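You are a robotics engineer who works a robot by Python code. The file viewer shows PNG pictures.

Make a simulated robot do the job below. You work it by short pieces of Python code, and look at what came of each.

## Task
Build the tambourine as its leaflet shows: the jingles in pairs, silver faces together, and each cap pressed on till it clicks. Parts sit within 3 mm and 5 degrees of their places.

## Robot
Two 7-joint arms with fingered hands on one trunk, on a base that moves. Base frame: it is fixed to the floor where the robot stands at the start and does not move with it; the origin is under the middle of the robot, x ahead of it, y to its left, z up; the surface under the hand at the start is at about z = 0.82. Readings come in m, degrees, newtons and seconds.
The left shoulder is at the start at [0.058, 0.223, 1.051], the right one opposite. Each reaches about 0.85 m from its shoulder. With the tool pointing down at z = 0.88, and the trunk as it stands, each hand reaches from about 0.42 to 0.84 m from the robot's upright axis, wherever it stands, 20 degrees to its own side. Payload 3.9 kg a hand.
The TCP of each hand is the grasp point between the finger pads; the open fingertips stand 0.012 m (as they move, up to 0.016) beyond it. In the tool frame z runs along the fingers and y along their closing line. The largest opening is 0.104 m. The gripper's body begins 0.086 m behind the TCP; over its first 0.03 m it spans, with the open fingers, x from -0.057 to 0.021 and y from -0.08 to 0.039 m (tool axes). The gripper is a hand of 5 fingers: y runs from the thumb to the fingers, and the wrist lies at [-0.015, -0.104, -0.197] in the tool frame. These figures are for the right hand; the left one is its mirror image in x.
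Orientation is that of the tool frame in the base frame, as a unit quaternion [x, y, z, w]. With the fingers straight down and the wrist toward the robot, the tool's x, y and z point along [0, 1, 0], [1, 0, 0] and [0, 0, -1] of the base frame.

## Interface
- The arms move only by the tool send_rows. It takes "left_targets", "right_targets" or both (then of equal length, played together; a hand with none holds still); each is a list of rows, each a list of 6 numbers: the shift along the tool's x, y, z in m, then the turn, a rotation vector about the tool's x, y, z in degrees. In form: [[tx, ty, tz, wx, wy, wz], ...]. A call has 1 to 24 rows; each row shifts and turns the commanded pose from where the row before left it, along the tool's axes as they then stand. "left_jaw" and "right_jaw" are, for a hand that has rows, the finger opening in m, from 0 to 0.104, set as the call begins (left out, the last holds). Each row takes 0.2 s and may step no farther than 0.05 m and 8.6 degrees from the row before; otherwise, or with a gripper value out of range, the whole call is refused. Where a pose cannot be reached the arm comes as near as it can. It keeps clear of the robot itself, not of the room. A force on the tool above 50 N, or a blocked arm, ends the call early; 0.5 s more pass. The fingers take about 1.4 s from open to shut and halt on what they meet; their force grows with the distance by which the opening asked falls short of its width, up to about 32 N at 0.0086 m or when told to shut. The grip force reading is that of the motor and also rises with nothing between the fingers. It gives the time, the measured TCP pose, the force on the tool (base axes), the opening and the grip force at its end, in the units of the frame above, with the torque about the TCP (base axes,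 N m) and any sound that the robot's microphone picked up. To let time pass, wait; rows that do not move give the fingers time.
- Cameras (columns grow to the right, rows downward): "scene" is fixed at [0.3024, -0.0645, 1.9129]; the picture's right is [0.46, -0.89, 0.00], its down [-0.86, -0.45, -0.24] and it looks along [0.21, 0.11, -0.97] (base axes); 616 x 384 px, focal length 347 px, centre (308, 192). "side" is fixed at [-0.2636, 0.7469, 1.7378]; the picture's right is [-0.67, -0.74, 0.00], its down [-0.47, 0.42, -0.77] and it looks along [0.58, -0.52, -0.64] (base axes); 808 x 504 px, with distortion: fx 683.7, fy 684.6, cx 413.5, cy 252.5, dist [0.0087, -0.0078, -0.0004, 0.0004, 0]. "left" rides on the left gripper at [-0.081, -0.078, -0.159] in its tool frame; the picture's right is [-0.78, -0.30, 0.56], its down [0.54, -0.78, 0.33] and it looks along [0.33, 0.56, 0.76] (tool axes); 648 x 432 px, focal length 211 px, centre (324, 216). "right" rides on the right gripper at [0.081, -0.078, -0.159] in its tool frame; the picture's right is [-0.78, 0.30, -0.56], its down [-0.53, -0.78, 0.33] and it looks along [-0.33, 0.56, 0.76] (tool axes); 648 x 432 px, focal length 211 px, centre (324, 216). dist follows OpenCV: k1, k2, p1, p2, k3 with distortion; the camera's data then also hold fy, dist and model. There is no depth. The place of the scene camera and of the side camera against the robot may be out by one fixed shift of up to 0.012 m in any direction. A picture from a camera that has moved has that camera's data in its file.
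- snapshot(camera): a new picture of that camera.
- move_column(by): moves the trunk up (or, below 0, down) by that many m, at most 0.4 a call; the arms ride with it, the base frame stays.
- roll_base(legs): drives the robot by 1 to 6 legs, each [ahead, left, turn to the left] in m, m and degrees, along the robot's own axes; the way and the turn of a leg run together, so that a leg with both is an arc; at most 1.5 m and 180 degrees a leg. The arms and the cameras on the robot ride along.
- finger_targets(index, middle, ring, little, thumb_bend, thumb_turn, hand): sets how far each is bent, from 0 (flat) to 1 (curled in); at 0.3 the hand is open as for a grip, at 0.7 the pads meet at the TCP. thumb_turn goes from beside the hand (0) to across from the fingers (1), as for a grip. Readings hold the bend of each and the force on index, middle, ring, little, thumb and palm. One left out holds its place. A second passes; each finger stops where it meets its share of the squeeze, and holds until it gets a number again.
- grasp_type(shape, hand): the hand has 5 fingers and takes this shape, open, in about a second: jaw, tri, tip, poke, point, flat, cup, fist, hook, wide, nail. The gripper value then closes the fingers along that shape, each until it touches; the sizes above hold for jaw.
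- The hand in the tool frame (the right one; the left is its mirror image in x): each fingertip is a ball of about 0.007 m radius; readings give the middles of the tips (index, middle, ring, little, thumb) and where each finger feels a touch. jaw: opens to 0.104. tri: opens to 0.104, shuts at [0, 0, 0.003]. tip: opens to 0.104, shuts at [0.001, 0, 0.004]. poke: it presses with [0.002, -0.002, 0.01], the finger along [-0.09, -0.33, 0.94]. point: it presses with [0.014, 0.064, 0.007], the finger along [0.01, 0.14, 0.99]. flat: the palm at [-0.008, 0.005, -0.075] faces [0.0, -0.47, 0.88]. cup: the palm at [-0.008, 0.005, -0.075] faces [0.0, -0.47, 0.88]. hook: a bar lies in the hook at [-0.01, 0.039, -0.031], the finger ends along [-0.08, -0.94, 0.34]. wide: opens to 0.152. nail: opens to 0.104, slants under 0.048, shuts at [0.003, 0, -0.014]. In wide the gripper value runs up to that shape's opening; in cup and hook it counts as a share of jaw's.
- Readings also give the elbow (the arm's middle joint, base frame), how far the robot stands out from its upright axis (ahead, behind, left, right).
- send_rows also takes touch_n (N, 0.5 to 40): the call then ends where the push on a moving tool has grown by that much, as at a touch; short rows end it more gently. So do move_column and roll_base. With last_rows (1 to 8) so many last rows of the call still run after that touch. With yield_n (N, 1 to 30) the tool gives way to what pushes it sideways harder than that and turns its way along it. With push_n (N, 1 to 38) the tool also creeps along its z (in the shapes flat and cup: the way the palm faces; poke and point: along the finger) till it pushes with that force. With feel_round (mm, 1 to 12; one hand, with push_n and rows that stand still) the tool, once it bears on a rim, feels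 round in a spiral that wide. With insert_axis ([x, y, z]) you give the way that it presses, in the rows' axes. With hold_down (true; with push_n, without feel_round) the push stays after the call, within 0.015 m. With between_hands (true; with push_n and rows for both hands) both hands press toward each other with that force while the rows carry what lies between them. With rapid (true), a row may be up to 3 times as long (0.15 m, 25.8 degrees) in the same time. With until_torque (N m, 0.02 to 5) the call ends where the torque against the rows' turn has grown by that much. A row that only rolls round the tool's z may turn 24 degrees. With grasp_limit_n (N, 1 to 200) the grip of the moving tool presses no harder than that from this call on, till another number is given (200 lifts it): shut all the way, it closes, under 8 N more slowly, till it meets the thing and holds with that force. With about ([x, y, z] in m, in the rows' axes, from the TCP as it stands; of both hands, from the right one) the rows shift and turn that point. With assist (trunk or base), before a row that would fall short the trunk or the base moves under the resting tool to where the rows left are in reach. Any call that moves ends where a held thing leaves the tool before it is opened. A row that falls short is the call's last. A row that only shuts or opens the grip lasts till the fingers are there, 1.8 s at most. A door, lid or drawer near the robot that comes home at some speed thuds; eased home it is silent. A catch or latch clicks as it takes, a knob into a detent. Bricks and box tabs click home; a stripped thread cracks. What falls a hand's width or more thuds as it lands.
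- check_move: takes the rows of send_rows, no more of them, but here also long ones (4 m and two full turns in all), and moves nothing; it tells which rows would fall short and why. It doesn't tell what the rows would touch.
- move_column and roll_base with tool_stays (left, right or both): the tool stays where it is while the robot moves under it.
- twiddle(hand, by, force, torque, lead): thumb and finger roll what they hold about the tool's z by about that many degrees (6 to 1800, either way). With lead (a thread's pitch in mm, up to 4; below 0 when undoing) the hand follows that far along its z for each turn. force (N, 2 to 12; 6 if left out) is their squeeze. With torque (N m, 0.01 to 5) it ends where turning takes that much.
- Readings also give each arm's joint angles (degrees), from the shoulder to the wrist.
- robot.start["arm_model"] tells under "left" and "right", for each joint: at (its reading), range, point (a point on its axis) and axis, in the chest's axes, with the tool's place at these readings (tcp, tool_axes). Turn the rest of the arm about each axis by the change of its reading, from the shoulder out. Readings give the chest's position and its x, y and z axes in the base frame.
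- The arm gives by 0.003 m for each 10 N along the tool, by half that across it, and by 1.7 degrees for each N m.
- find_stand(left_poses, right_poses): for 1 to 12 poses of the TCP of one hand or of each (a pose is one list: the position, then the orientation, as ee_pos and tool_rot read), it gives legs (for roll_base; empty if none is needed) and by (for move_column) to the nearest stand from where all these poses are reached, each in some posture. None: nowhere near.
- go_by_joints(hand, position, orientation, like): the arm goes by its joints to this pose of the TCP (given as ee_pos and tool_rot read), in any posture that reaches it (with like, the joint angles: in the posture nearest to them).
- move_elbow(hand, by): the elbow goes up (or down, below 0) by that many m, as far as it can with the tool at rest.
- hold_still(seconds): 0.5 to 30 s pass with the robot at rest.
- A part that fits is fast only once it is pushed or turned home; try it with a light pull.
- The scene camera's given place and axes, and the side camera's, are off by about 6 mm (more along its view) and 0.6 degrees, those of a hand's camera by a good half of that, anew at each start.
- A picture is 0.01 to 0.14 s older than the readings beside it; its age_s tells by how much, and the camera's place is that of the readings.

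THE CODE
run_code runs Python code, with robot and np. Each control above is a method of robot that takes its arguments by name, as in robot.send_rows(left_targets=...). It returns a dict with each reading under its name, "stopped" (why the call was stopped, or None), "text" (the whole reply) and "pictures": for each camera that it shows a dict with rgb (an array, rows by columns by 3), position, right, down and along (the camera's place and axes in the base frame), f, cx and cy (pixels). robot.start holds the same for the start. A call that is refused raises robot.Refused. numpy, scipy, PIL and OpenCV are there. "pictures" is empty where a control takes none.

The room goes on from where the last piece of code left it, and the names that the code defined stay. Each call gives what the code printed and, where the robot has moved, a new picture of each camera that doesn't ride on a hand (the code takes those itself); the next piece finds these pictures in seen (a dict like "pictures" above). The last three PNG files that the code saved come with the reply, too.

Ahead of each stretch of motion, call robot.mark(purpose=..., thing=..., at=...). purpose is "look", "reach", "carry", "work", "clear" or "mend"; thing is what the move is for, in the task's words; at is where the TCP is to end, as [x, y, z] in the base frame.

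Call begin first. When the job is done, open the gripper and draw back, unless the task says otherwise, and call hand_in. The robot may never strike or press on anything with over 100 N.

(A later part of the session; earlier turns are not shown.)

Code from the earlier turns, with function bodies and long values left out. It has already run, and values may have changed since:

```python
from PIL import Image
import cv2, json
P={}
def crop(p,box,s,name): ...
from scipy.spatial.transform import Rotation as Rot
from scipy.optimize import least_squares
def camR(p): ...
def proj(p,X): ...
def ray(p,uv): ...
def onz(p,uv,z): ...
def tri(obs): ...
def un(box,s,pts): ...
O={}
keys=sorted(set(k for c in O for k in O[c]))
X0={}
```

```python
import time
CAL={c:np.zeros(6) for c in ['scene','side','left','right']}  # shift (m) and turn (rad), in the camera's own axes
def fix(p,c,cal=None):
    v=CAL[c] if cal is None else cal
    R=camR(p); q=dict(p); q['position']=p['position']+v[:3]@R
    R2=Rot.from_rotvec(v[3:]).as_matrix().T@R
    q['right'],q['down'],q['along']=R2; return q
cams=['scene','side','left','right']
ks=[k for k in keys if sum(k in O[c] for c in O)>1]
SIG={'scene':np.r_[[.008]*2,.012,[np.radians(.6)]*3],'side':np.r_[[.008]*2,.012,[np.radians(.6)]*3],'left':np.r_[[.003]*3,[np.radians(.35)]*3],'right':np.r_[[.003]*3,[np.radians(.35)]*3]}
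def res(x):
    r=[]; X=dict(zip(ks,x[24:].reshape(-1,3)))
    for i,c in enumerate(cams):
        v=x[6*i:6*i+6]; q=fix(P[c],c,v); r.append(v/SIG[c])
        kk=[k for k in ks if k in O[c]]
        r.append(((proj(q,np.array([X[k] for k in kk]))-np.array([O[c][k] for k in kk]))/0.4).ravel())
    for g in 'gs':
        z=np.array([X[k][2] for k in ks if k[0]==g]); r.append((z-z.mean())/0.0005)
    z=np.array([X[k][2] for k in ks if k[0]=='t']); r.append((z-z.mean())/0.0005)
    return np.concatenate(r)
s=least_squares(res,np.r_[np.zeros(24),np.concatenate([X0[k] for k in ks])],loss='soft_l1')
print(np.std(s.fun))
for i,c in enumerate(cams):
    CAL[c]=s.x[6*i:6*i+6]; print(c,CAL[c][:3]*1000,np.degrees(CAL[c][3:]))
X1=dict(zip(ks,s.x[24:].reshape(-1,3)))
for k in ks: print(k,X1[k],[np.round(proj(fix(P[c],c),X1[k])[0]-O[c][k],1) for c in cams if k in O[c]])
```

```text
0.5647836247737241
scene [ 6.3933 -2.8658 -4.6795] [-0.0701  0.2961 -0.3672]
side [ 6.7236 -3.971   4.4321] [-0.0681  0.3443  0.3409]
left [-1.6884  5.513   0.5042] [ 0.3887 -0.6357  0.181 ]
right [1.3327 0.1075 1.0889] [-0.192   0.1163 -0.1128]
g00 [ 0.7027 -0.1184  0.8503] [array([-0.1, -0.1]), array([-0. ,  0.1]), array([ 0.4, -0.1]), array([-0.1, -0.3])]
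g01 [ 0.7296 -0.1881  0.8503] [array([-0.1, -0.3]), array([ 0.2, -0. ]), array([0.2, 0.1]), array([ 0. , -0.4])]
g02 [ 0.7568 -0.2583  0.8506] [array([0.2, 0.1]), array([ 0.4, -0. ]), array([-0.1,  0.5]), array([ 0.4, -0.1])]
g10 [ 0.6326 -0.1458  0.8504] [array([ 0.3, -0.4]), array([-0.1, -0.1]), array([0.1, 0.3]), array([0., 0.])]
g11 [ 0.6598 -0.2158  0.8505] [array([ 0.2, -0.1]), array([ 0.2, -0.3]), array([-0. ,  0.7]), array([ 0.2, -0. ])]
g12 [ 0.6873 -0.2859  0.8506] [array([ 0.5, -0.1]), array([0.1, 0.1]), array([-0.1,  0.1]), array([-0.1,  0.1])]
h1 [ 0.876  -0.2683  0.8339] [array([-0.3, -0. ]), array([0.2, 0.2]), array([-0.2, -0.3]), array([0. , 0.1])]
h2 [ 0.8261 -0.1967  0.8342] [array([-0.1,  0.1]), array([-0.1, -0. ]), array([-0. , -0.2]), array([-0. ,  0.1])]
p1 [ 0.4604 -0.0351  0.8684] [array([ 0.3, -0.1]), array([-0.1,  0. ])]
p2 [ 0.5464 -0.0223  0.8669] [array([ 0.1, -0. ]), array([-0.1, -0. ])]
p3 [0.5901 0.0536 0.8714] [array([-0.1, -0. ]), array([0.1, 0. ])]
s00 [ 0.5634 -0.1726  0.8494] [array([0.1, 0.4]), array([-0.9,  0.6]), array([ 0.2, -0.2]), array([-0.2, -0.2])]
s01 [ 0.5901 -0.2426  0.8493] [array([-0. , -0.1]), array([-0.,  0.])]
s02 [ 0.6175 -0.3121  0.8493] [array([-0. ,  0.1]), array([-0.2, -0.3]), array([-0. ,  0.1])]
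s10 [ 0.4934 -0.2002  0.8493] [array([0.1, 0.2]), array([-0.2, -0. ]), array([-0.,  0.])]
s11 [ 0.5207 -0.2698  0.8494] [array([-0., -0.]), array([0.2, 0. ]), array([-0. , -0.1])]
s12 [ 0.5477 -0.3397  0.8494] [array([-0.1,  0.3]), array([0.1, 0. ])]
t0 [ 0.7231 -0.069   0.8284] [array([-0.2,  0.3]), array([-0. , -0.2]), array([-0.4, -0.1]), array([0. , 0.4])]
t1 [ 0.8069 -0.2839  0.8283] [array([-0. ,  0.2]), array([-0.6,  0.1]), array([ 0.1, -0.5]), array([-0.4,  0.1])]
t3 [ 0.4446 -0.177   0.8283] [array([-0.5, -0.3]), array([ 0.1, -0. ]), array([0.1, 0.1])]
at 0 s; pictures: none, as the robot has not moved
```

```python
from scipy.ndimage import map_coordinates, gaussian_filter1d
def samp(img,uv):
    sh=uv.shape[:-1]; u=uv.reshape(-1,2)
    return np.stack([map_coordinates(img[...,k].astype(float),[u[:,1]-.5,u[:,0]-.5],order=1,mode='nearest') for k in range(3)],-1).reshape(*sh,3)
def circ(c,r,a,n=None):
    a=np.asarray(a); pts=np.c_[r*np.cos(a),r*np.sin(a),0*a]
    if n is not None:
        pts=Rot.from_rotvec([n[0],n[1],0]).apply(pts)
    return np.asarray(c)+pts
def edges(p,c,r,a,feat,w=3,n=None,thr=8):
    # points of strongest fall of feat, going outward, near the projected circle
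    u=proj(p,circ(c,r,a,n)); t=proj(p,circ(c,r,a+1e-3,n))-u; t/=np.linalg.norm(t,axis=1)[:,None]
    nn=np.c_[t[:,1],-t[:,0]]; o=proj(p,circ(c,r*1.02,a,n))-u; nn*=np.sign((nn*o).sum(1))[:,None]
    s=np.arange(-w-1,w+1.01,.125)
    S=u[:,None]+s[None,:,None]*nn[:,None]
    F=(feat(samp(p['rgb'],S))*2+feat(samp(p['rgb'],S+.6*t[:,None]))+feat(samp(p['rgb'],S-.6*t[:,None])))/4
    G=-gaussian_filter1d(F,4,axis=1,order=1,mode='nearest')*8
    G[:,:8]=-1e9; G[:,-8:]=-1e9
    i=G.argmax(1); k=np.arange(len(a)); g=G[k,i]
    ok=(g>thr)&(i>8)&(i<len(s)-9)&(u[:,0]>3)&(u[:,1]>3)&(u[:,0]<p['rgb'].shape[1]-3)&(u[:,1]<p['rgb'].shape[0]-3)
    i=np.clip(i,9,len(s)-10); y0,y1,y2=G[k,i-1],G[k,i],G[k,i+1]; d=np.clip(.5*(y0-y2)/(y0-2*y1+y2-1e-9),-1,1)
    e=u+(s[i]+d*.125)[:,None]*nn
    return a[ok],e[ok],nn[ok]
def eres(p,c,r,E,n=None):
    a,e,nn=E
    return ((proj(p,circ(c,r,a,n))-e)*nn).sum(1)
fS=lambda I:I[...,2]*1.0
fG=lambda I:(I[...,0]+I[...,1])/2-I[...,2]
fR=lambda I:I[...,0]-I[...,1]
A=np.linspace(0,2*np.pi,72,endpoint=False)
def draw(p,box,s,curves=(),pts=(),name='a.png'):
    im=np.array(Image.fromarray(p['rgb']).crop(box).resize((int((box[2]-box[0])*s),int((box[3]-box[1])*s)),Image.BICUBIC))
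    f=lambda u:((np.atleast_2d(u)-box[:2])*s-.5)
    for cu in curves:
        cv2.polylines(im,[np.round(f(proj(p,cu))*16).astype(np.int32)],False,(0,255,255),1,cv2.LINE_AA,4)
    for X in pts:
        X=np.atleast_2d(X)
        for u in f(proj(p,X) if X.shape[1]==3 else X): cv2.circle(im,tuple(np.round(u*16).astype(int)),32,(255,0,255),-1,cv2.LINE_AA,4)
    if name: Image.fromarray(im).save(name)
    return im
Q={c:fix(P[c],c) for c in cams}
J={}
for k in [k for k in ks if k[0] in 'gs']:
    x=np.r_[X1[k][:2],0.848 if k[0]=='s' else .84,0.025]
    cs=[c for c in cams if k in O[c] and not (c=='scene' and k=='s02')]
    for w in (3,2,1.5):
        E={c:edges(Q[c],x[:3],x[3],A,fS if k[0]=='s' else fG,w) for c in cs}
        s=least_squares(lambda x:np.concatenate([eres(Q[c],x[:3],x[3],E[c]) for c in cs]),x,loss='soft_l1',f_scale=.3,x_scale=.001); x=s.x
    J[k]=x; print(k,x,np.std(s.fun).round(2),cs)
AA=np.linspace(0,2*np.pi,73)
draw(Q['right'],(130,145,310,335),7,[circ(J[k][:3],J[k][3],AA) for k in J],[X1[k] for k in J],'a.png');
draw(Q['side'],(380,140,560,260),7,[circ(J[k][:3],J[k][3],AA) for k in J],[X1[k] for k in J],'b.png');
```

```text
g00 [ 0.7033 -0.1184  0.8429  0.025 ] 0.21 ['scene', 'side', 'left', 'right']
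g01 [ 0.7307 -0.1883  0.8426  0.0249] 0.28 ['scene', 'side', 'left', 'right']
g02 [ 0.7582 -0.2585  0.8422  0.0249] 0.37 ['scene', 'side', 'left', 'right']
g10 [ 0.6334 -0.1457  0.8424  0.0249] 0.17 ['scene', 'side', 'left', 'right']
g11 [ 0.6607 -0.2156  0.842   0.0249] 0.21 ['scene', 'side', 'left', 'right']
g12 [ 0.6882 -0.2858  0.8416  0.025 ] 0.33 ['scene', 'side', 'left', 'right']
s00 [ 0.5633 -0.173   0.8489  0.0252] 0.15 ['scene', 'side', 'left', 'right']
s01 [ 0.5905 -0.243   0.8486  0.0252] 0.14 ['side', 'right']
s02 [ 0.6179 -0.3131  0.8481  0.0252] 0.17 ['side', 'right']
s10 [ 0.4933 -0.2001  0.8487  0.0252] 0.18 ['scene', 'side', 'right']
s11 [ 0.5204 -0.2703  0.8484  0.0252] 0.17 ['scene', 'side', 'right']
s12 [ 0.5478 -0.3404  0.8479  0.0253] 0.17 ['side', 'right']
at 0 s; pictures: a.png, b.png
```

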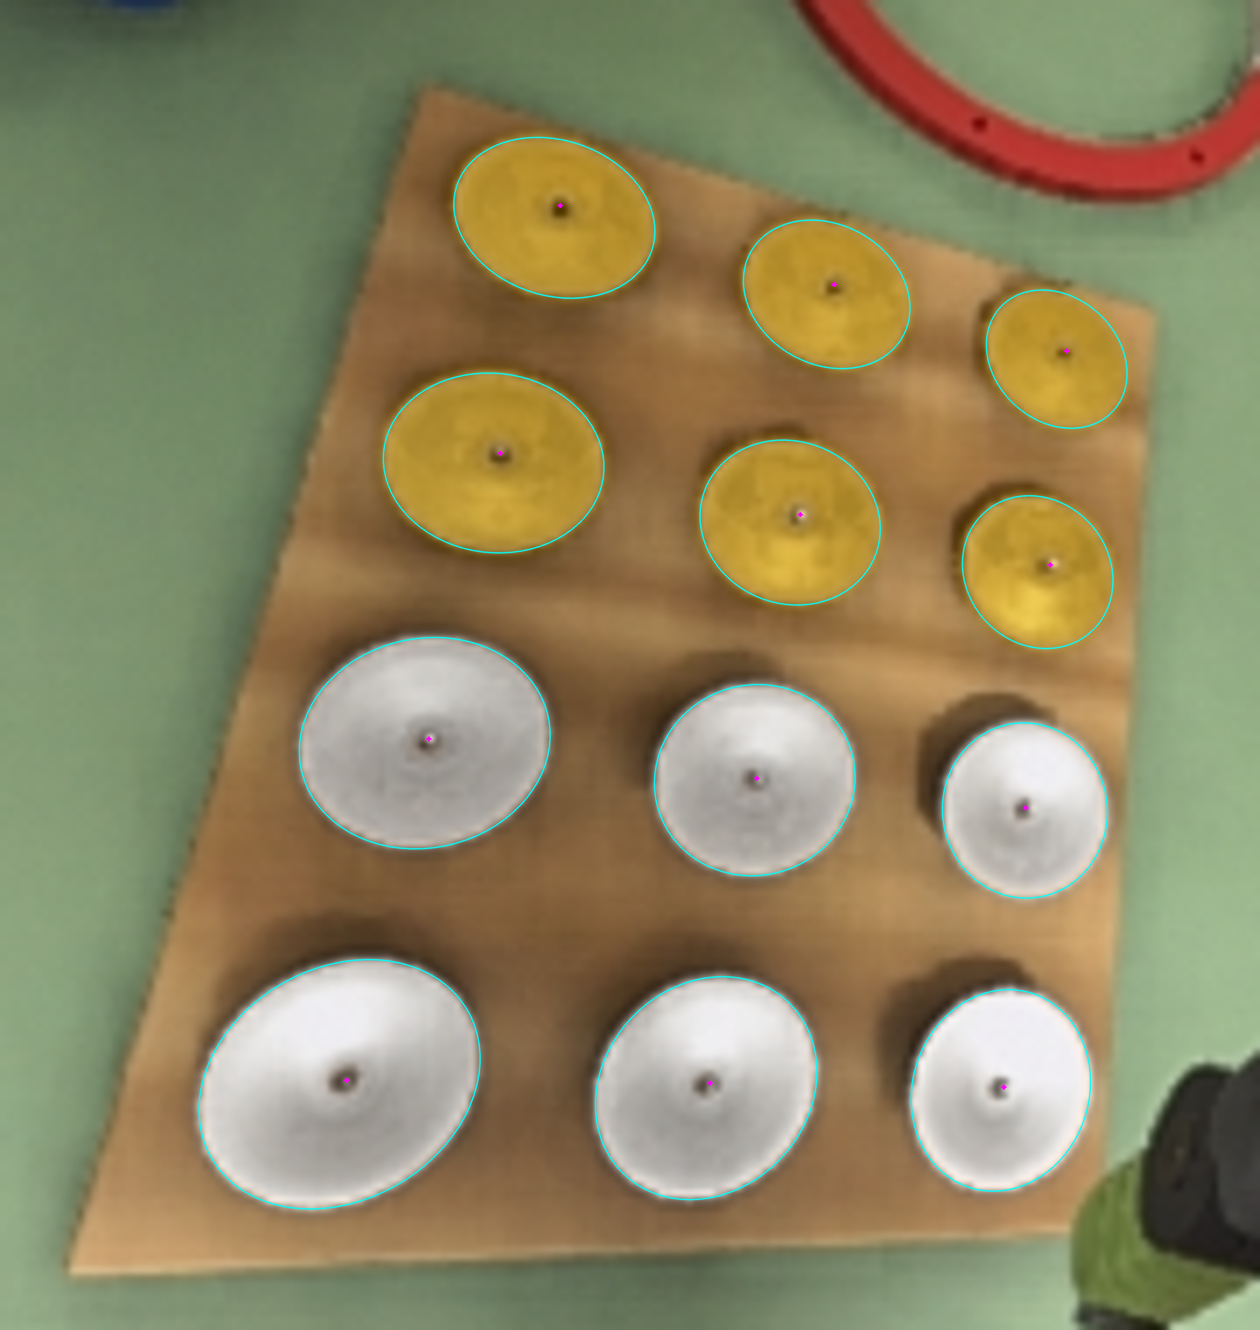

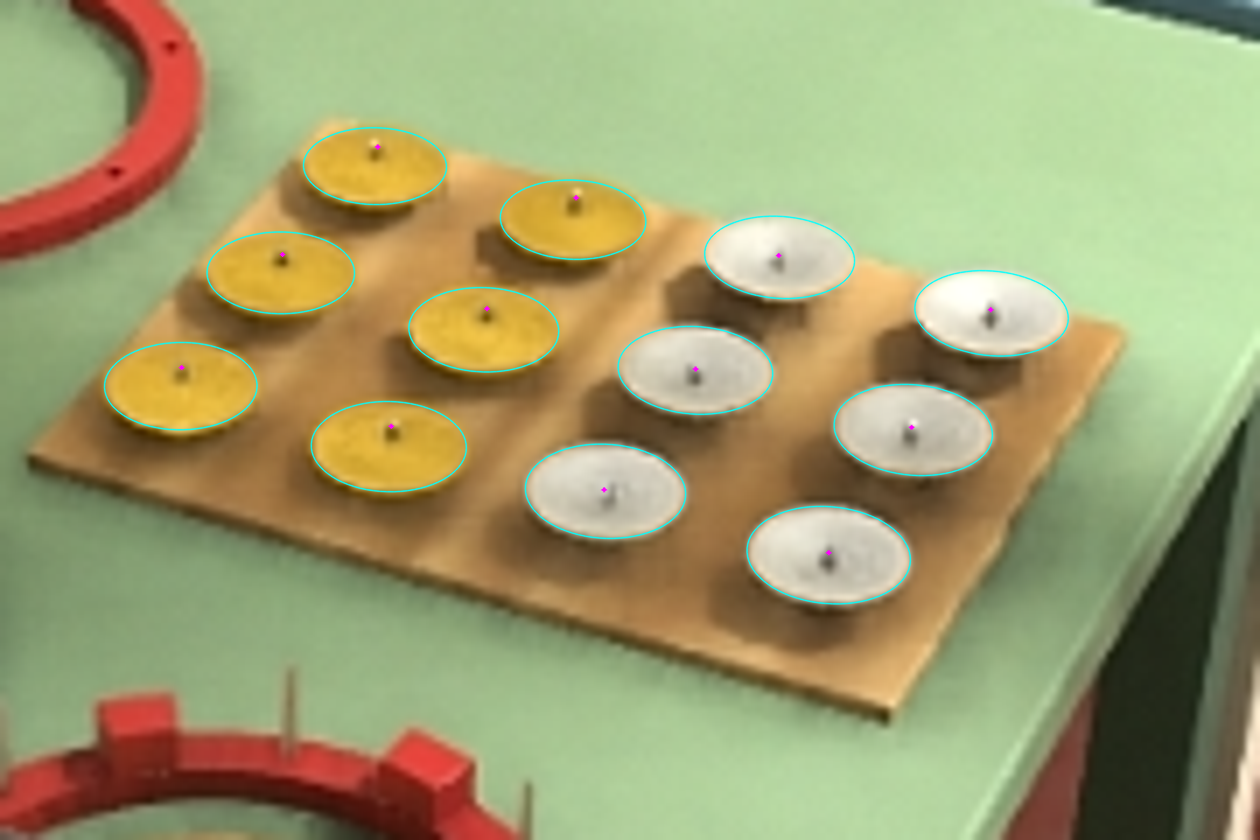

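```python
def circfit(pts):
    s=least_squares(lambda x:np.hypot(pts[:,0]-x[0],pts[:,1]-x[1])-x[2],np.r_[pts[:,:2].mean(0),.1]); return s.x,s.fun
for z in (0.866,0.869,0.872):
    pins=np.array([onz(Q['left'],O['left'][f'p{i}'],z) for i in range(1,7)])
    x,f=circfit(pins); print(z,x,f*1000,np.degrees(np.arctan2(pins[:,1]-x[1],pins[:,0]-x[0])))
hs=np.array([onz(Q['scene'],O['scene'][f'h{i}'],0.834) for i in range(1,7)])
x,f=circfit(hs); print(x,f*1000,np.degrees(np.arctan2(hs[:,1]-x[1],hs[:,0]-x[0])))
for k in ['q1','q2']: print(k,onz(Q['left'],O['left'][k],0.85))
for k in ['c4','c5','blk']: print(k,onz(Q['scene'],O['scene'][k],0.83))
for uv in [(296,354),(350,350),(387,431)]: print(onz(Q['side'],uv,0.829))
print('table front',onz(Q['scene'],[(105,237),(500,281)],0.822))
print('table back',onz(Q['scene'],[(280,73),(497,94)],0.822))
print('leaflet foot',onz(Q['scene'],[(154,147),(279,157)],0.822))
print('leaflet top',tri([(Q['scene'],(123.5,60)),(Q['side'],(61,295))]),tri([(Q['scene'],(277.5,72)),(Q['side'],(241,152))]))
crop(P['right'],(0,110,110,310),7,'a.png')
crop(P['left'],(280,140,460,270),7,'b.png')
crop(P['right'],(80,15,230,115),8,'c.png')
```

```text
0.866 [0.4902 0.0616 0.1014] [ 0.3892 -0.253  -0.1267  0.1188  0.2639 -0.3922] [-107.2202  -56.2141   -4.3604   46.7428   98.5303  150.0861]
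0.869 [0.4904 0.0614 0.1006] [ 0.3864 -0.2512 -0.1258  0.1179  0.262  -0.3894] [-107.2202  -56.2141   -4.3604   46.7428   98.5303  150.0861]
0.872 [0.4905 0.0612 0.0999] [ 0.3837 -0.2494 -0.1249  0.1171  0.2601 -0.3866] [-107.2202  -56.2141   -4.3604   46.7428   98.5303  150.0861]
[ 0.9252 -0.1812  0.1002] [ 0.3685 -0.3205 -0.3847  0.9267 -0.6603  0.0702] [-119.091  -170.8486  137.4087   86.4928   34.4554  -16.5287]
q1 [0.4065 0.0087 0.85  ]
q2 [0.3932 0.0417 0.85  ]
c4 [0.8855 0.0101 0.83  ]
c5 [0.8112 0.2879 0.83  ]
blk [0.8684 0.1642 0.83  ]
[0.4831 0.34   0.829 ]
[0.4261 0.2635 0.829 ]
[0.251  0.3268 0.829 ]
table front [[ 0.1218  0.5449  0.822 ]
 [ 0.5706 -0.6049  0.822 ]]
table back [[ 0.8853  0.3362  0.822 ]
 [ 1.1671 -0.3758  0.822 ]]
leaflet foot [[0.4448 0.5758 0.822 ]
 [0.608  0.1886 0.822 ]]
leaflet top (array([0.5825, 0.6314, 1.0867]), array([ 0.0384,  0.1572, -0.0714, -0.0484])) (array([0.7445, 0.2452, 1.0868]), array([ 0.0497,  0.2217, -0.1365, -0.0765]))
at 0 s; pictures: a.png, b.png, c.png
```

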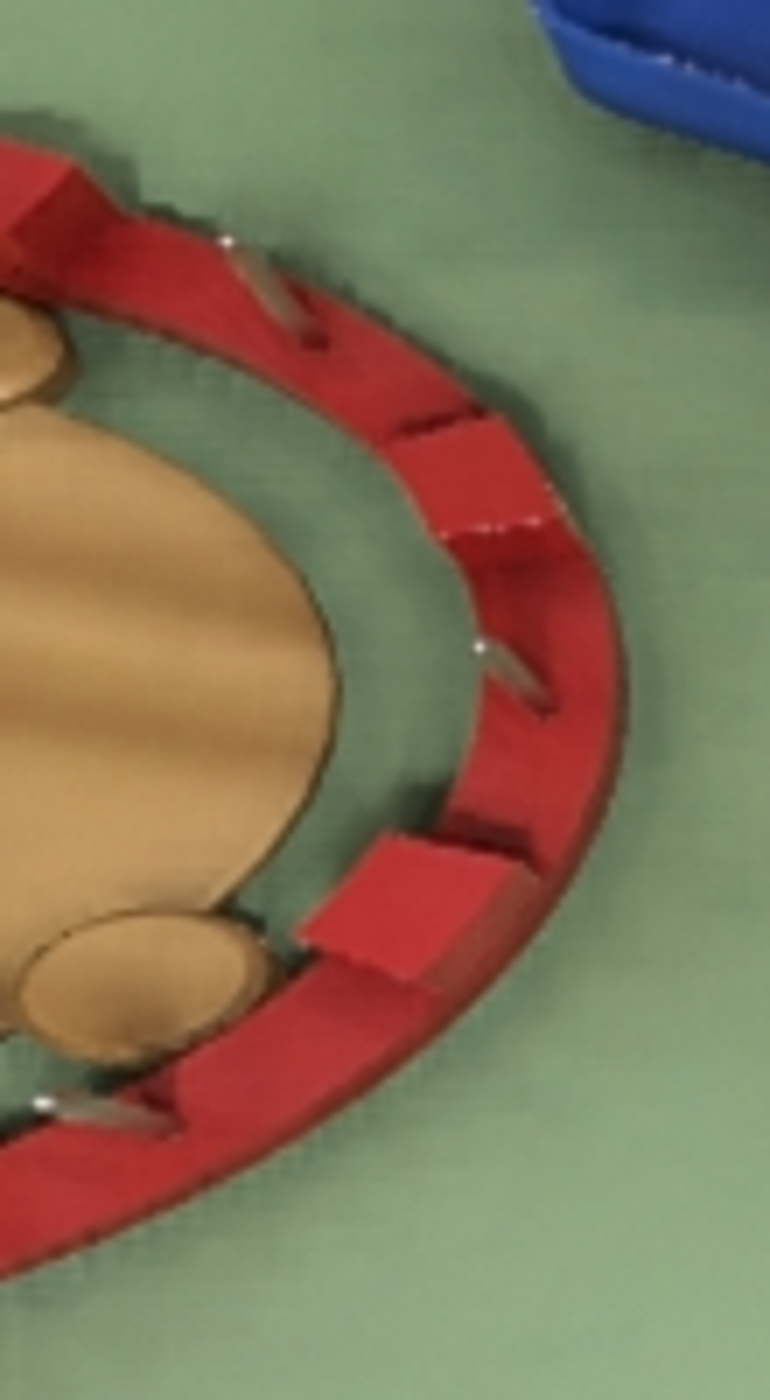

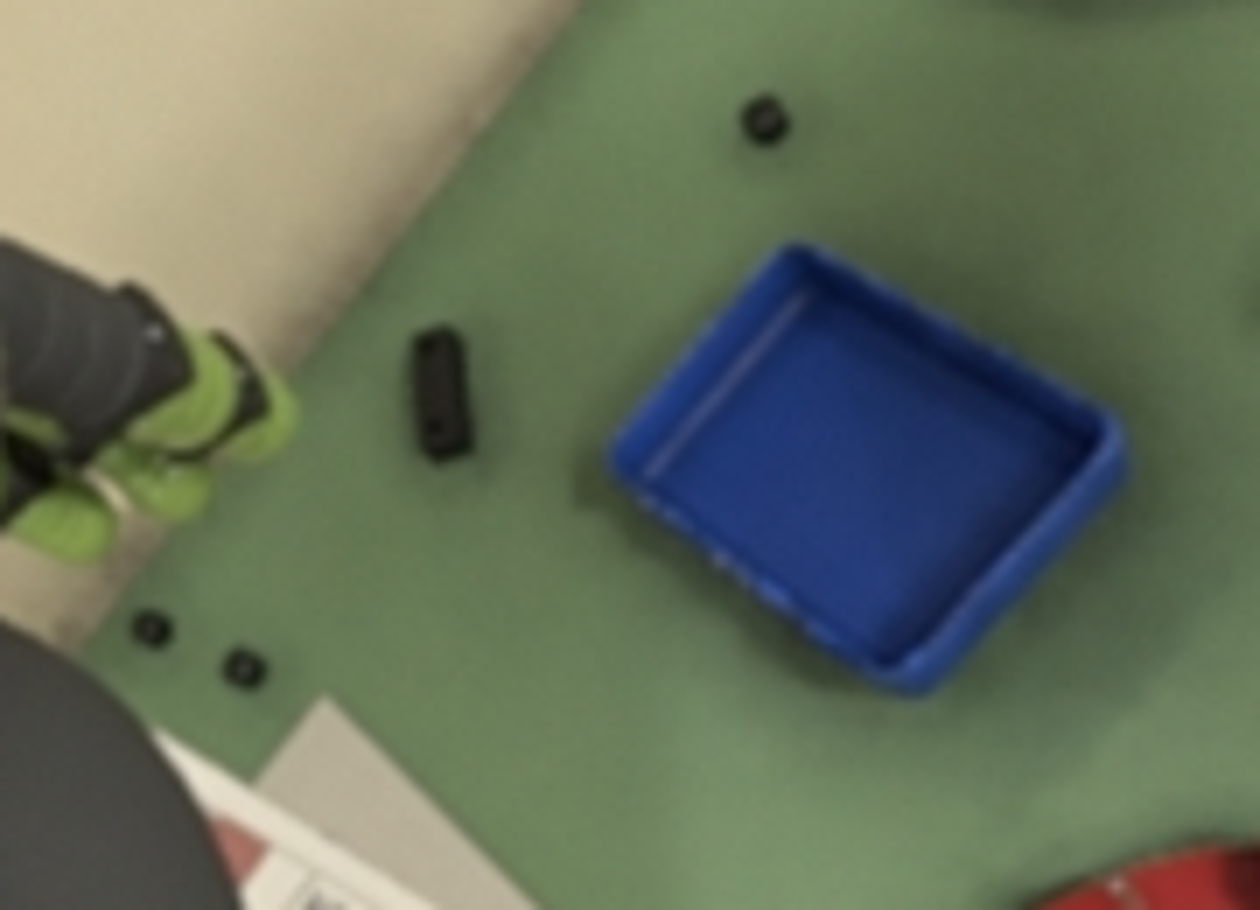

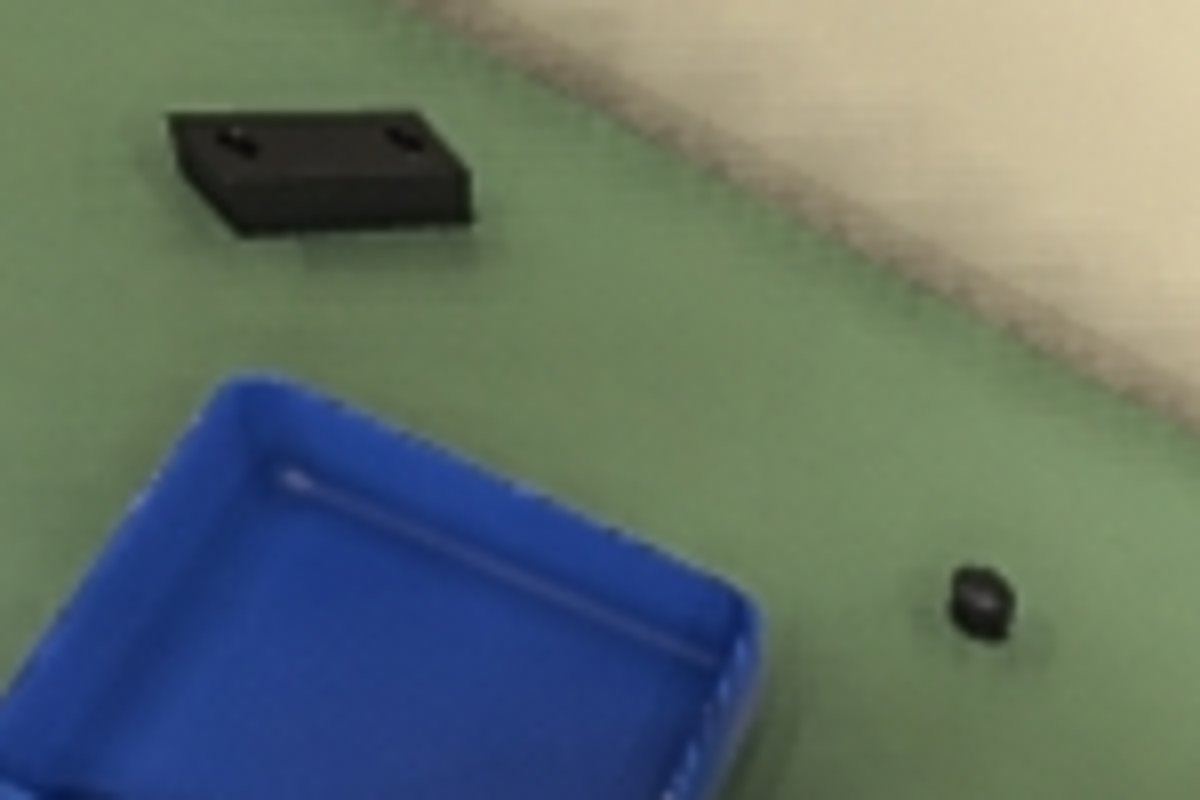

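```python
ST=robot.start
def Rt(yaw,pitch=0,roll=0):
    # fingers down, tool y toward heading yaw; pitch>0 swings the fingertips forward (along +y); roll>0 swings them toward +x
    a=np.radians(yaw); y=np.array([np.cos(a),np.sin(a),0]); z=np.array([0,0,-1.]); x=np.cross(y,z)
    return Rot.from_matrix(np.c_[x,y,z])*Rot.from_rotvec([-np.radians(pitch),0,0])*Rot.from_rotvec([0,np.radians(roll),0])
def pose(h,s=None):
    s=s or ST; return np.array(s[h+'_ee_pos'],float),Rot.from_quat(s[h+'_tool_rot'])
def torows(p0,R0,poses):
    rows=[]
    for p,R in poses:
        rows.append([float(v) for v in np.r_[R0.inv().apply(np.array(p)-p0),(R0.inv()*R).as_rotvec(degrees=True)]]); p0,R0=np.array(p),R
    return rows
def chk(h,poses):
    r=robot.check_move(**{h+'_targets':torows(*pose(h),poses)}); return r['text']
C=np.array([0.4905,0.0612]); TH=-158.6
PIN={i:np.r_[C+0.1*np.array([np.cos(np.radians(TH+i*360/7)),np.sin(np.radians(TH+i*360/7))]),0.872] for i in range(1,7)}
print(PIN)
for i,yaws in {1:(30,50,73),2:(-40,-20,0),3:(0,20),4:(20,47),5:(60,80),6:(-10,10,30)}.items():
    for y in yaws:
        print(i,y,chk('right',[((0.52,-0.2,0.92),Rt(y)),(PIN[i]+[0,0,.05],Rt(y)),(PIN[i]-[0,0,.03],Rt(y))])[:330])
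for k in ['g02','g00','s12','s10']:
    for y in (-20,20,60):
        print(k,y,chk('right',[(J[k][:3]+[0,0,.06],Rt(y)),(J[k][:3],Rt(y))])[:330])
```

```text
{1: array([ 0.461 , -0.0343,  0.872 ]), 2: array([ 0.5468, -0.0215,  0.872 ]), 3: array([0.5902, 0.0537, 0.872 ]), 4: array([0.5586, 0.1345, 0.872 ]), 5: array([0.4756, 0.1601, 0.872 ]), 6: array([0.4039, 0.1112, 0.872 ])}
1 30 every row is in reach
right fingertips at the last pose, as now bent (base frame): [[0.506, 0.001, 0.839], [0.516, -0.014, 0.838], [0.524, -0.028, 0.842], [0.53, -0.042, 0.861], [0.408, -0.063, 0.84]]
1 50 right hand would fall short: row 1, 2 (row 1: joint 7 at its end (1 is at the shoulder); short by 0.038 m and 10.0 degrees; another posture of the arm reaches the last pose; with assist the robot looks for a place from which the rows are in reach)
right fingertips at the last pose, as now bent (base frame): [[0.492, 0.015, 0.839
1 73 right hand would fall short: row 1, 2, 3 (row 1: joint 7 at its end (1 is at the shoulder); short by 0.102 m and 37.0 degrees; another posture of the arm reaches the last pose; with assist the robot looks for a place from which the rows are in reach)
right fingertips at the last pose, as now bent (base frame): [[0.47, 0.024, 0.8
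2 -40 every row is in reach
right fingertips at the last pose, as now bent (base frame): [[0.593, -0.053, 0.839], [0.583, -0.067, 0.838], [0.572, -0.08, 0.842], [0.561, -0.09, 0.861], [0.5, 0.017, 0.84]]
2 -20 every row is in reach
right fingertips at the last pose, as now bent (base frame): [[0.601, -0.035, 0.839], [0.597, -0.051, 0.838], [0.591, -0.067, 0.842], [0.584, -0.081, 0.861], [0.489, -0.001, 0.84]]
2 0 every row is in reach
right fingertips at the last pose, as now bent (base frame): [[0.603, -0.015, 0.839], [0.604, -0.032, 0.838], [0.604, -0.049, 0.842], [0.602, -0.064, 0.861], [0.486, -0.021, 0.84]]
3 0 every row is in reach
right fingertips at the last pose, as now bent (base frame): [[0.646, 0.06, 0.839], [0.647, 0.043, 0.838], [0.647, 0.026, 0.842], [0.645, 0.011, 0.861], [0.529, 0.054, 0.84]]
3 20 every row is in reach
right fingertips at the last pose, as now bent (base frame): [[0.641, 0.08, 0.839], [0.647, 0.064, 0.838], [0.653, 0.048, 0.842], [0.657, 0.034, 0.861], [0.533, 0.034, 0.84]]
4 20 every row is in reach
right fingertips at the last pose, as now bent (base frame): [[0.609, 0.161, 0.839], [0.616, 0.145, 0.838], [0.622, 0.129, 0.842], [0.625, 0.114, 0.861], [0.501, 0.115, 0.84]]
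4 47 right hand would fall short: row 1 (row 1: joint 7 at its end (1 is at the shoulder); short by 0.026 m and 6.0 degrees; another posture of the arm reaches the last pose; with assist the robot looks for a place from which the rows are in reach)
right fingertips at the last pose, as now bent (base frame): [[0.592, 0.182, 0.839], [
5 60 right hand would fall short: row 1, 2 (row 1: joint 7 at its end (1 is at the shoulder); short by 0.073 m and 22.0 degrees; another posture of the arm reaches the last pose; with assist the robot looks for a place from which the rows are in reach)
right fingertips at the last pose, as now bent (base frame): [[0.498, 0.214, 0.839
5 80 right hand would fall short: row 1, 2, 3 (row 1: joint 7 at its end (1 is at the shoulder); short by 0.112 m and 45.0 degrees; another posture of the arm reaches the last pose; with assist the robot looks for a place from which the rows are in reach)
right fingertips at the last pose, as now bent (base frame): [[0.478, 0.219, 0.
6 -10 every row is in reach
right fingertips at the last pose, as now bent (base frame): [[0.46, 0.108, 0.839], [0.458, 0.091, 0.838], [0.455, 0.074, 0.842], [0.451, 0.06, 0.861], [0.344, 0.122, 0.84]]
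6 10 every row is in reach
right fingertips at the last pose, as now bent (base frame): [[0.458, 0.128, 0.839], [0.462, 0.111, 0.838], [0.465, 0.095, 0.842], [0.466, 0.079, 0.861], [0.344, 0.102, 0.84]]
6 30 every row is in reach
right fingertips at the last pose, as now bent (base frame): [[0.449, 0.146, 0.839], [0.459, 0.132, 0.838], [0.467, 0.117, 0.842], [0.473, 0.103, 0.861], [0.351, 0.082, 0.84]]
g02 -20 every row is in reach
right fingertips at the last pose, as now bent (base frame): [[0.813, -0.272, 0.84], [0.808, -0.288, 0.839], [0.802, -0.304, 0.843], [0.795, -0.318, 0.862], [0.701, -0.238, 0.841]]
g02 20 right hand would fall short: row 1, 2 (row 1: joint 7 at its end (1 is at the shoulder); short by 0.063 m and 4.0 degrees; another posture of the arm reaches the last pose; with assist the robot looks for a place from which the rows are in reach)
right fingertips at the last pose, as now bent (base frame): [[0.809, -0.232, 0.84]
g02 60 right hand would fall short: row 1, 2 (row 1: joint 7 at its end (1 is at the shoulder); short by 0.178 m and 37.0 degrees; the last pose is in reach with the trunk moved by -0.15 m; with assist the robot looks for a place from which the rows are in reach)
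right fingertips at the last pose, as now bent (base frame): [[0.78, -0.2
g00 -20 every row is in reach
right fingertips at the last pose, as now bent (base frame): [[0.758, -0.132, 0.84], [0.753, -0.148, 0.839], [0.747, -0.164, 0.843], [0.74, -0.178, 0.862], [0.646, -0.098, 0.841]]
g00 20 every row is in reach
right fingertips at the last pose, as now bent (base frame): [[0.754, -0.092, 0.84], [0.761, -0.108, 0.839], [0.766, -0.124, 0.843], [0.77, -0.139, 0.862], [0.646, -0.138, 0.841]]
g00 60 right hand would fall short: row 1, 2 (row 1: joint 7 at its end (1 is at the shoulder); short by 0.142 m and 30.0 degrees; another posture of the arm reaches the last pose; with assist the robot looks for a place from which the rows are in reach)
right fingertips at the last pose, as now bent (base frame): [[0.725, -0.064, 0.84
s12 -20 every row is in reach
right fingertips at the last pose, as now bent (base frame): [[0.603, -0.354, 0.846], [0.598, -0.37, 0.845], [0.592, -0.386, 0.849], [0.585, -0.4, 0.868], [0.491, -0.32, 0.846]]
s12 20 every row is in reach
right fingertips at the last pose, as now bent (base frame): [[0.598, -0.314, 0.846], [0.605, -0.33, 0.845], [0.611, -0.346, 0.849], [0.614, -0.361, 0.868], [0.491, -0.36, 0.846]]
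s12 60 right hand would fall short: row 1, 2 (row 1: joint 7 at its end (1 is at the shoulder); short by 0.115 m and 34.0 degrees; another posture of the arm reaches the last pose; with assist the robot looks for a place from which the rows are in reach)
right fingertips at the last pose, as now bent (base frame): [[0.57, -0.286, 0.845
s10 -20 every row is in reach
right fingertips at the last pose, as now bent (base frame): [[0.548, -0.214, 0.846], [0.543, -0.23, 0.845], [0.537, -0.246, 0.849], [0.53, -0.259, 0.868], [0.436, -0.179, 0.847]]
s10 20 every row is in reach
right fingertips at the last pose, as now bent (base frame): [[0.544, -0.174, 0.846], [0.551, -0.19, 0.845], [0.557, -0.206, 0.849], [0.56, -0.22, 0.868], [0.436, -0.22, 0.847]]
s10 60 right hand would fall short: row 1, 2 (row 1: joint 7 at its end (1 is at the shoulder); short by 0.071 m and 20.0 degrees; another posture of the arm reaches the last pose; with assist the robot looks for a place from which the rows are in reach)
right fingertips at the last pose, as now bent (base frame): [[0.515, -0.146, 0.84
at 0 s; pictures: scene, side
```

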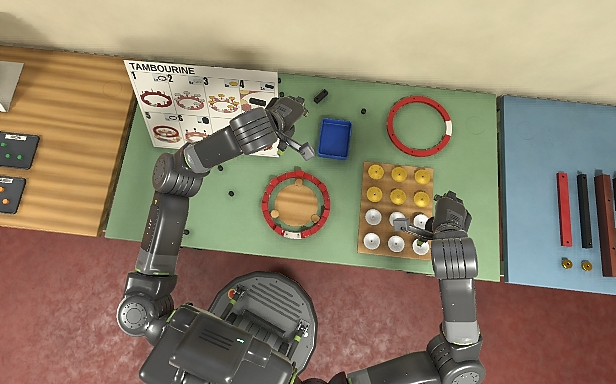

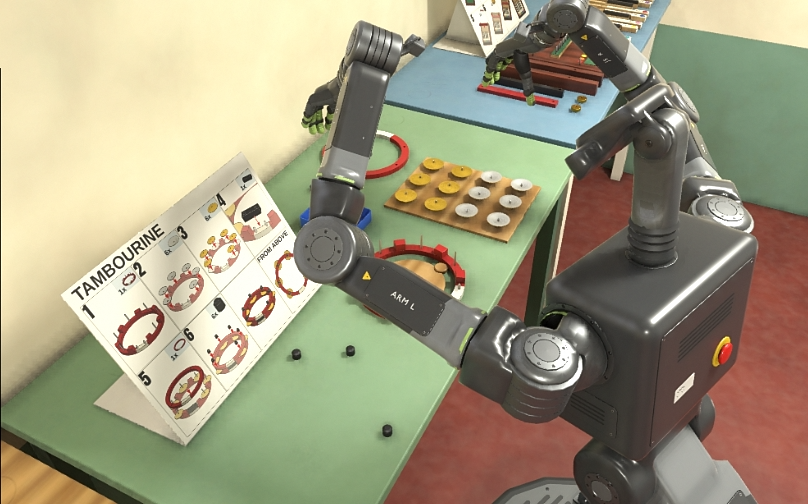

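```python
AM=robot.start['arm_model']
def chest(s=None):
    s=s or ST; return np.array(s['chest position'],float),np.array(s['chest axes'],float).T
def rod(a,t):
    K=np.array([[0,-a[2],a[1]],[a[2],0,-a[0]],[-a[1],a[0],0]]); return np.eye(3)+np.sin(t)*K+(1-np.cos(t))*K@K
def fk(h,q,ch=None):
    m=AM[h]; cp,cR=ch or chest(); R=np.eye(3); t=np.zeros(3); pts=[]
    for i in range(7):
        a=np.array(m['axis'][i]); a=a/np.linalg.norm(a); p=np.array(m['point'][i]); pts.append(cp+cR@(R@p+t))
        Ri=rod(a,np.radians(q[i]-m['at'][i])); t=R@(p-Ri@p)+t; R=R@Ri
    return cp+cR@(R@np.array(m['tcp'])+t),cR@R@np.array(m['tool_axes']).T,np.array(pts)
def ik(h,p,R,q0,ch=None,w=1e-4):
    lo,hi=np.array(AM[h]['range']).T; Rm=R.as_matrix(); q0=np.clip(q0,lo+2.1,hi-2.1)
    def f(q):
        a,b,_=fk(h,q,ch); return np.r_[(a-p)*10,Rot.from_matrix(Rm.T@b).as_rotvec(),w*(q-q0)]
    s=least_squares(f,q0,bounds=(lo+2,hi-2)); return s.x,np.linalg.norm(s.fun[:3])/10,np.degrees(np.linalg.norm(s.fun[3:6]))
for h in ['left','right']:
    a,b,pts=fk(h,ST[h+'_joint angles']); print(a,ST[h+'_ee_pos'],pts[3],ST[h+'_elbow'],pts[5])
qA=np.array(ST['right_joint angles']); qB=qA.copy(); qB[4]+=180; qB[5]*=-1; qB[6]+=180
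print(fk('right',qB)[:2])
for nm,p in [('p1',PIN[1]),('p5',PIN[5]),('p3',PIN[3]),('s10',J['s10'][:3]),('g00',J['g00'][:3])]:
  for y in (-80,-50,-20,20,50,80):
    o=[]
    for q0 in (qA,qB):
        q,e,er=ik('right',p,Rt(y),q0); o.append(f"{np.round(q).astype(int)} {e*1000:.0f}mm {er:.0f}deg")
    print(nm,y,*o)
```

```text
[0.5892 0.115  1.13  ] [0.5932, 0.114, 1.1275] [0.3672 0.3091 1.1128] [0.3678, 0.3087, 1.1105] [0.4846 0.13   1.3272]
[ 0.5527 -0.2749  1.1038] [0.5578, -0.2758, 1.1021] [ 0.2926 -0.4468  1.0934] [0.2946, -0.4452, 1.0912] [ 0.4481 -0.2899  1.301 ]
(array([ 0.5528, -0.275 ,  1.1039]), array([[ 0.0007,  1.    ,  0.0012],
       [ 1.    , -0.0008,  0.0003],
       [ 0.0003,  0.0012, -1.    ]]))
p1 -80 [ 114    4 -104   91  -86  113  -18] 0mm 0deg [ 114    4 -104   91   94 -113  162] 0mm 0deg
p1 -50 [ 109   11  -96  105 -106  113  -41] 0mm 0deg [ 109   11  -96  105   74 -113  139] 0mm 0deg
p1 -20 [  94   19  -81  116 -128  113  -74] 0mm 0deg [  94   19  -81  116   52 -113  106] 0mm 0deg
p1 20 [  82   29  -67  122 -130   94 -119] 0mm 0deg [ 82  29 -67 122  50 -94  61] 0mm 0deg
p1 50 [  80   35  -63  117 -114   78 -154] 0mm 0deg [ 79  35 -63 117  66 -78  26] 0mm 0deg
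p1 80 [ 126   35 -119  116  -90   32 -170] 5mm 12deg [ 76  32 -56 106  84 -79 -14] 0mm 0deg
p5 -80 [ 105  -21  -90   59 -101  113  -25] 10mm 12deg [ 105  -21  -90   59   79 -113  155] 10mm 12deg
p5 -50 [ 103  -21  -90   65 -114  112  -50] 3mm 4deg [ 103  -21  -90   65   66 -112  130] 3mm 4deg
p5 -20 [  91  -16  -78   78 -139  113  -80] 0mm 0deg [  91  -16  -78   78   41 -113  100] 0mm 0deg
p5 20 [  88   -4  -75   92 -136   92 -113] 0mm 0deg [ 88  -4 -75  92  44 -92  67] 0mm 0deg
p5 50 [  86    2  -71   92 -124   77 -146] 0mm 0deg [ 86   2 -72  92  56 -77  34] 0mm 0deg
p5 80 [ 109    6  -98   89  -90   45 -170] 3mm 7deg [ 83   2 -65  83  74 -74  -6] 0mm 0deg
p3 -80 [ 102  -21  -91   33 -116  113  -53] 2mm 3deg [ 102  -21  -91   33   64 -113  127] 2mm 3deg
p3 -50 [  94  -11  -76   57 -139  113  -74] 0mm 0deg [  94  -11  -76   57   42 -113  106] 0mm 0deg
p3 -20 [  91    0  -74   75 -141  102  -96] 0mm 0deg [  91    0  -74   75   39 -102   84] 0mm 0deg
p3 20 [  88   10  -70   84 -132   81 -132] 0mm 0deg [ 88  10 -70  84  48 -81  48] 0mm 0deg
p3 50 [  86   13  -65   78 -114   71 -170] 0mm 0deg [ 85  12 -65  78  65 -72  10] 0mm 0deg
p3 80 [ 119   16 -117   88  -90   29 -170] 7mm 21deg [ 84   7 -56  63  80 -79 -32] 0mm 0deg
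s10 -80 [ 109   31 -102  103 -103  113  -31] 0mm 0deg [ 109   31 -102  103   77 -113  149] 0mm 0deg
s10 -50 [  95   40  -85  116 -125  113  -62] 0mm 0deg [  95   40  -85  116   55 -113  118] 0mm 0deg
s10 -20 [  77   47  -64  123 -137  103  -98] 0mm 0deg [  77   47  -64  123   43 -103   82] 0mm 0deg
s10 20 [  75   58  -61  121 -120   74 -140] 0mm 0deg [ 75  58 -61 121  60 -74  40] 0mm 0deg
s10 50 [ 130   58 -129  116  -90   36 -170] 2mm 5deg [ 72  59 -56 112  82 -67  -2] 0mm 0deg
s10 80 [ 141   51 -145  121 -105   23 -170] 11mm 26deg [ 67  49 -44  99  95 -83 -40] 0mm 0deg
g00 -80 [  98  -15  -77    7 -140   94  -80] 3mm 3deg [ 98 -15 -78   7  41 -94 100] 3mm 3deg
g00 -50 [  92    4  -74   46 -143   95  -93] 0mm 0deg [ 92   4 -74  47  37 -95  87] 0mm 0deg
g00 -20 [  88   15  -70   63 -140   83 -116] 0mm 0deg [ 88  15 -70  63  40 -83  64] 0mm 0deg
g00 20 [  85   22  -64   64 -122   67 -163] 0mm 0deg [ 85  22 -64  64  58 -67  17] 0mm 0deg
g00 50 [ 111   27 -114   71  -90   33 -170] 6mm 17deg [ 85  18 -54  48  75 -70 -29] 0mm 0deg
g00 80 [ 124   21 -145   80  -97    1 -170] 12mm 36deg [ 96   3 -43   7  80 -81 -79] 2mm 3deg
at 0 s; pictures: none, as the robot has not moved
```

```python
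def pl(p,R): return [float(v) for v in np.r_[p,R.as_quat()]]
def fs(**k):
    r=robot.find_stand(**{h+'_poses':[pl(*x) for x in v] for h,v in k.items()}); return r['text']
print('caps',onz(Q['left'],[(280+153/7,140+628/7),(280+245/7,140+668/7),(280+766/7,140+120/7)],0.829))
print('c4',tri([(Q['left'],(280+766/7,140+120/7)),(Q['right'],(80+982/8,15+603/8)),(Q['scene'],O['scene']['c4'])]))
print('leaflet back foot',onz(Q['left'],(280+325/7,140+695/7),0.823))
print('block top',onz(Q['right'],[(80+a/8,15+b/8) for a,b in [(167,114),(415,110),(470,170),(228,182),(236,142),(405,137)]],0.838))
print('bin',[tri([(Q['left'],(280+a/7,140+b/7)),(Q['right'],(80+c/8,15+d/8))])[0] for a,b,c,d in [(612,455,245,378),(797,245,755,605)]])
BL=np.array([0.868,0.164,0.832])
print(fs(left=[(BL,Rt(-20))]))
print(fs(right=[(BL,Rt(50))]))
print(fs(right=[((0.85,-0.12,0.832),Rt(0))]))
print(fs(right=[((0.86,0.31,0.832),Rt(90))]))
print(fs(right=[((0.86,0.31,0.832),Rt(70))]))
print(fs(right=[((0.86,0.31,0.832),Rt(80)),(PIN[3],Rt(60)),(PIN[4],Rt(60)),(BL,Rt(50)),((0.885,0.01,0.832),Rt(30))]))
for p,R in [(BL,Rt(-20)),(BL,Rt(-20,25))]: print(chk('left',[(p,R)]))
```

```text
caps [[0.8574 0.3268 0.829 ]
 [0.8139 0.2899 0.829 ]
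 [0.8871 0.0097 0.829 ]]
c4 (array([0.8848, 0.0097, 0.832 ]), array([-0.0089, -0.0734, -0.1264,  0.0712,  0.0947, -0.0729]))
leaflet back foot [0.7864 0.2629 0.823 ]
block top [[0.8466 0.1829 0.838 ]
 [0.8969 0.1664 0.838 ]
 [0.892  0.1498 0.838 ]
 [0.8408 0.1657 0.838 ]
 [0.8523 0.1729 0.838 ]
 [0.8873 0.1616 0.838 ]]
bin [array([0.7828, 0.1136, 0.8571]), array([0.8153, 0.0266, 0.8554])]
legs: [[0.225, 0.0, 0.0]]
by: 0.0
legs: [[0.225, 0.075, 0.0], [0.0, 0.0, 15.0]]
by: 0.0
legs: [[0.225, 0.0, 0.0]]
by: 0.0
legs: [[0.15, 0.075, 0.0], [0.0, 0.0, 60.0]]
by: 0.0
legs: [[0.15, 0.075, 0.0], [0.0, 0.0, 60.0]]
by: 0.0
legs: [[0.075, 0.0, 0.0], [0.0, 0.0, 60.0]]
by: -0.1
left hand would fall short: row 1 (row 1: the arm is stretched; short by 0.121 m and 6.0 degrees; no clear posture reaches the last pose from here; it does with the base 0.1 m ahead and 0.0 to the left and the trunk moved by -0.15; with assist the robot looks for a place from which the rows are in reach)
left fingertips at the last pose, as now bent (base frame): [[0.92, 0.139, 0.83], [0.927, 0.155, 0.829], [0.933, 0.17, 0.833], [0.936, 0.185, 0.852], [0.812, 0.185, 0.831]]
left hand would fall short: row 1 (row 1: the arm is stretched; short by 0.034 m and 3.0 degrees; the last pose is in reach with the trunk moved by -0.15 m; with assist the robot looks for a place from which the rows are in reach)
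left fingertips at the last pose, as now bent (base frame): [[0.916, 0.14, 0.855], [0.923, 0.156, 0.854], [0.928, 0.172, 0.858], [0.923, 0.19, 0.874], [0.818, 0.183, 0.806]]
at 0 s; pictures: scene, side
```

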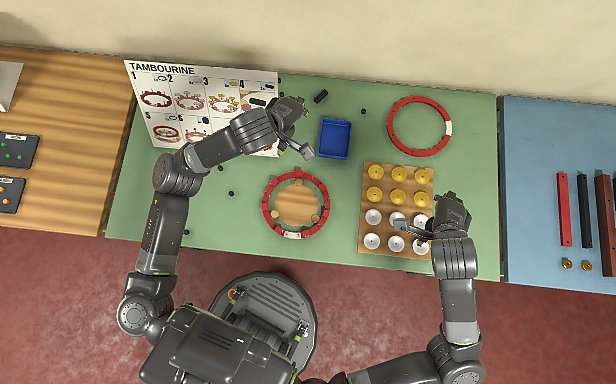

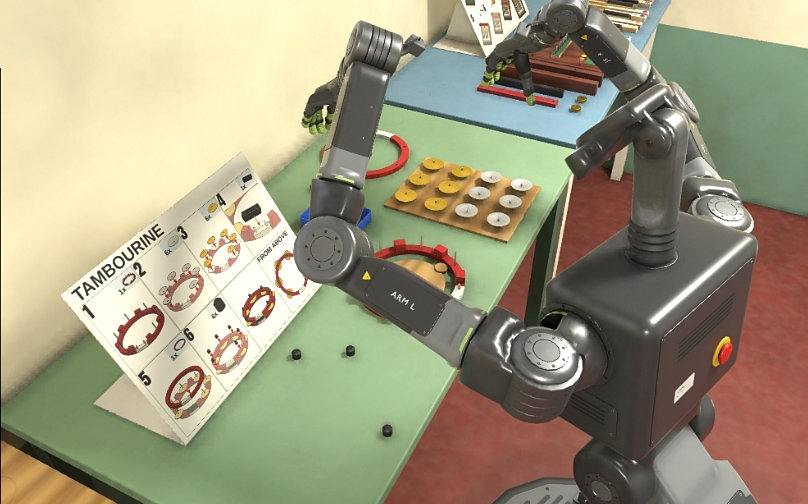

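```python
def upd(r,show=True,h='right'):
    global ST; ST=r
    if show:
        p,R=pose(h); print('t',r['clock'],'stop',r['stopped'],'pos',p,'F',r[h+'_ft_force'],'w',r[h+'_gripper_width'],'g',r[h+'_grasp_force'],'ff',r[h+'_finger forces'],'q',r[h+'_joint angles'])
    return r
robot.mark(purpose='reach',thing='silver-up jingle',at=[float(v) for v in J['s00'][:3]])
r=upd(robot.grasp_type(shape='tri',hand='right')); print(r['text'])
for tgt,y in [(J['s00'][:3]+[0,0,.10],20),(J['s10'][:3]+[0,0,.10],60),(J['s00'][:3]+[0,0,.10],60)]:
    q1,e,er=ik('right',tgt,Rt(y),qB); print(q1,e)
    p0=pose('right')[0]
    for t in np.linspace(0,1,7):
        a,b,pts=fk('right',qA+(q1-qA)*t); d=(tgt-p0)/np.linalg.norm(tgt-p0); u=np.clip((a-p0)@d,0,np.linalg.norm(tgt-p0))
        print(a,np.linalg.norm(a-p0-u*d).round(3))
```

```text
t 0.9 stop None pos [ 0.5578 -0.2755  1.1024] F [0.5, 0.0, -1.0] w 0.1021 g 0.1 ff [0.0, 0.0, 0.0, 0.0, 0.1, 0.0] q [106.9, 45.7, -52.0, 91.2, -110.7, 105.2, -144.1]
clock: 0.9
left_ee_pos: [0.5934, 0.1143, 1.1275]
left_tool_rot: [0.706, 0.708, -0.001, -0.001]
left_ft_force: [-1.0, 0.1, 1.1]
left_ft_torque: [-0.03, 0.01, 0.02]
left_gripper_width: 0.1035
left_grasp_force: 0.1
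left_shape: jaw
left_bend: [0.3, 0.3, 0.3, 0.3, 0.3, 0.97]
left_finger forces: [0.1, 0.0, 0.0, 0.0, 0.0, 0.0]
left_fingertips: [[-0.0061, 0.0576, 0.0033], [0.0102, 0.0585, 0.004], [0.0281, 0.0603, 0.0], [0.0425, 0.0572, -0.0189], [0.0003, -0.0591, 0.0019]]
left_joint angles: [108.4, 17.7, -48.1, 77.0, 54.0, -111.6, 42.0]
left_elbow: [0.3678, 0.3087, 1.1105]
right_ee_pos: [0.5578, -0.2755, 1.1024]
right_tool_rot: [0.707, 0.707, 0.0, -0.002]
right_ft_force: [0.5, 0.0, -1.0]
right_ft_torque: [0.01, 0.0, 0.02]
right_gripper_width: 0.1021
right_grasp_force: 0.1
right_shape: tri
right_bend: [0.31, 0.3, 0.92, 0.92, 0.3, 0.97]
right_finger forces: [0.0, 0.0, 0.0, 0.0, 0.1, 0.0]
right_fingertips: [[0.0079, 0.0573, 0.0036], [-0.0093, 0.0593, 0.0044], [-0.0252, -0.0084, -0.0502], [-0.0357, -0.0085, -0.0548], [0.0003, -0.059, 0.0008]]
right_joint angles: [106.9, 45.7, -52.0, 91.2, -110.7, 105.2, -144.1]
right_elbow: [0.2947, -0.4463, 1.0925]
trunk travel left (down, up): [-0.175, 0.216]
robot x, y, heading: [-0.0033, -0.0019, 0.0]
stands out: [0.67, 0.423, 0.388, 0.527]
chest position: [0.0198, -0.0007, 1.0571]
chest axes: [[0.9856, 0.0001, -0.1691], [0.0, 1.0, 0.0008], [0.1691, -0.0008, 0.9856]]
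[ 88.0204  43.5882 -56.5537 102.8735  66.1668 -85.4821  31.9378] 5.379375401714803e-07
[ 0.5527 -0.2748  1.1039] 0.005
[ 0.5343 -0.1068  1.1543] 0.171
[ 0.5043 -0.0486  1.2824] 0.294
[ 0.5623 -0.1066  1.3625] 0.31
[ 0.6643 -0.178   1.2886] 0.236
[ 0.6804 -0.1911  1.1043] 0.141
[ 0.5633 -0.173   0.9489] 0.0
[ 78.993   51.8755 -43.9134 105.0739  92.4771 -85.3048 -11.5588] 1.2965685941035549e-06
[ 0.5527 -0.2748  1.1039] 0.005
[ 0.5195 -0.113   1.1561] 0.172
[ 0.483  -0.0763  1.2969] 0.288
[ 0.55   -0.1622  1.3772] 0.297
[ 0.6585 -0.2414  1.2816] 0.208
[ 0.6527 -0.2341  1.081 ] 0.106
[ 0.4933 -0.2001  0.9487] 0.0
[ 83.5761  39.921  -46.8234  88.5364  86.8693 -86.3912 -17.353 ] 1.1233882337410125e-06
[ 0.5527 -0.2748  1.1039] 0.005
[ 0.5319 -0.1081  1.1609] 0.174
[ 0.5106 -0.0681  1.3062] 0.295
[ 0.5908 -0.156   1.3863] 0.31
[ 0.7087 -0.2382  1.2851] 0.24
[ 0.712  -0.2248  1.0798] 0.156
[ 0.5633 -0.173   0.9489] 0.0
at 1 s; pictures: scene, side
```

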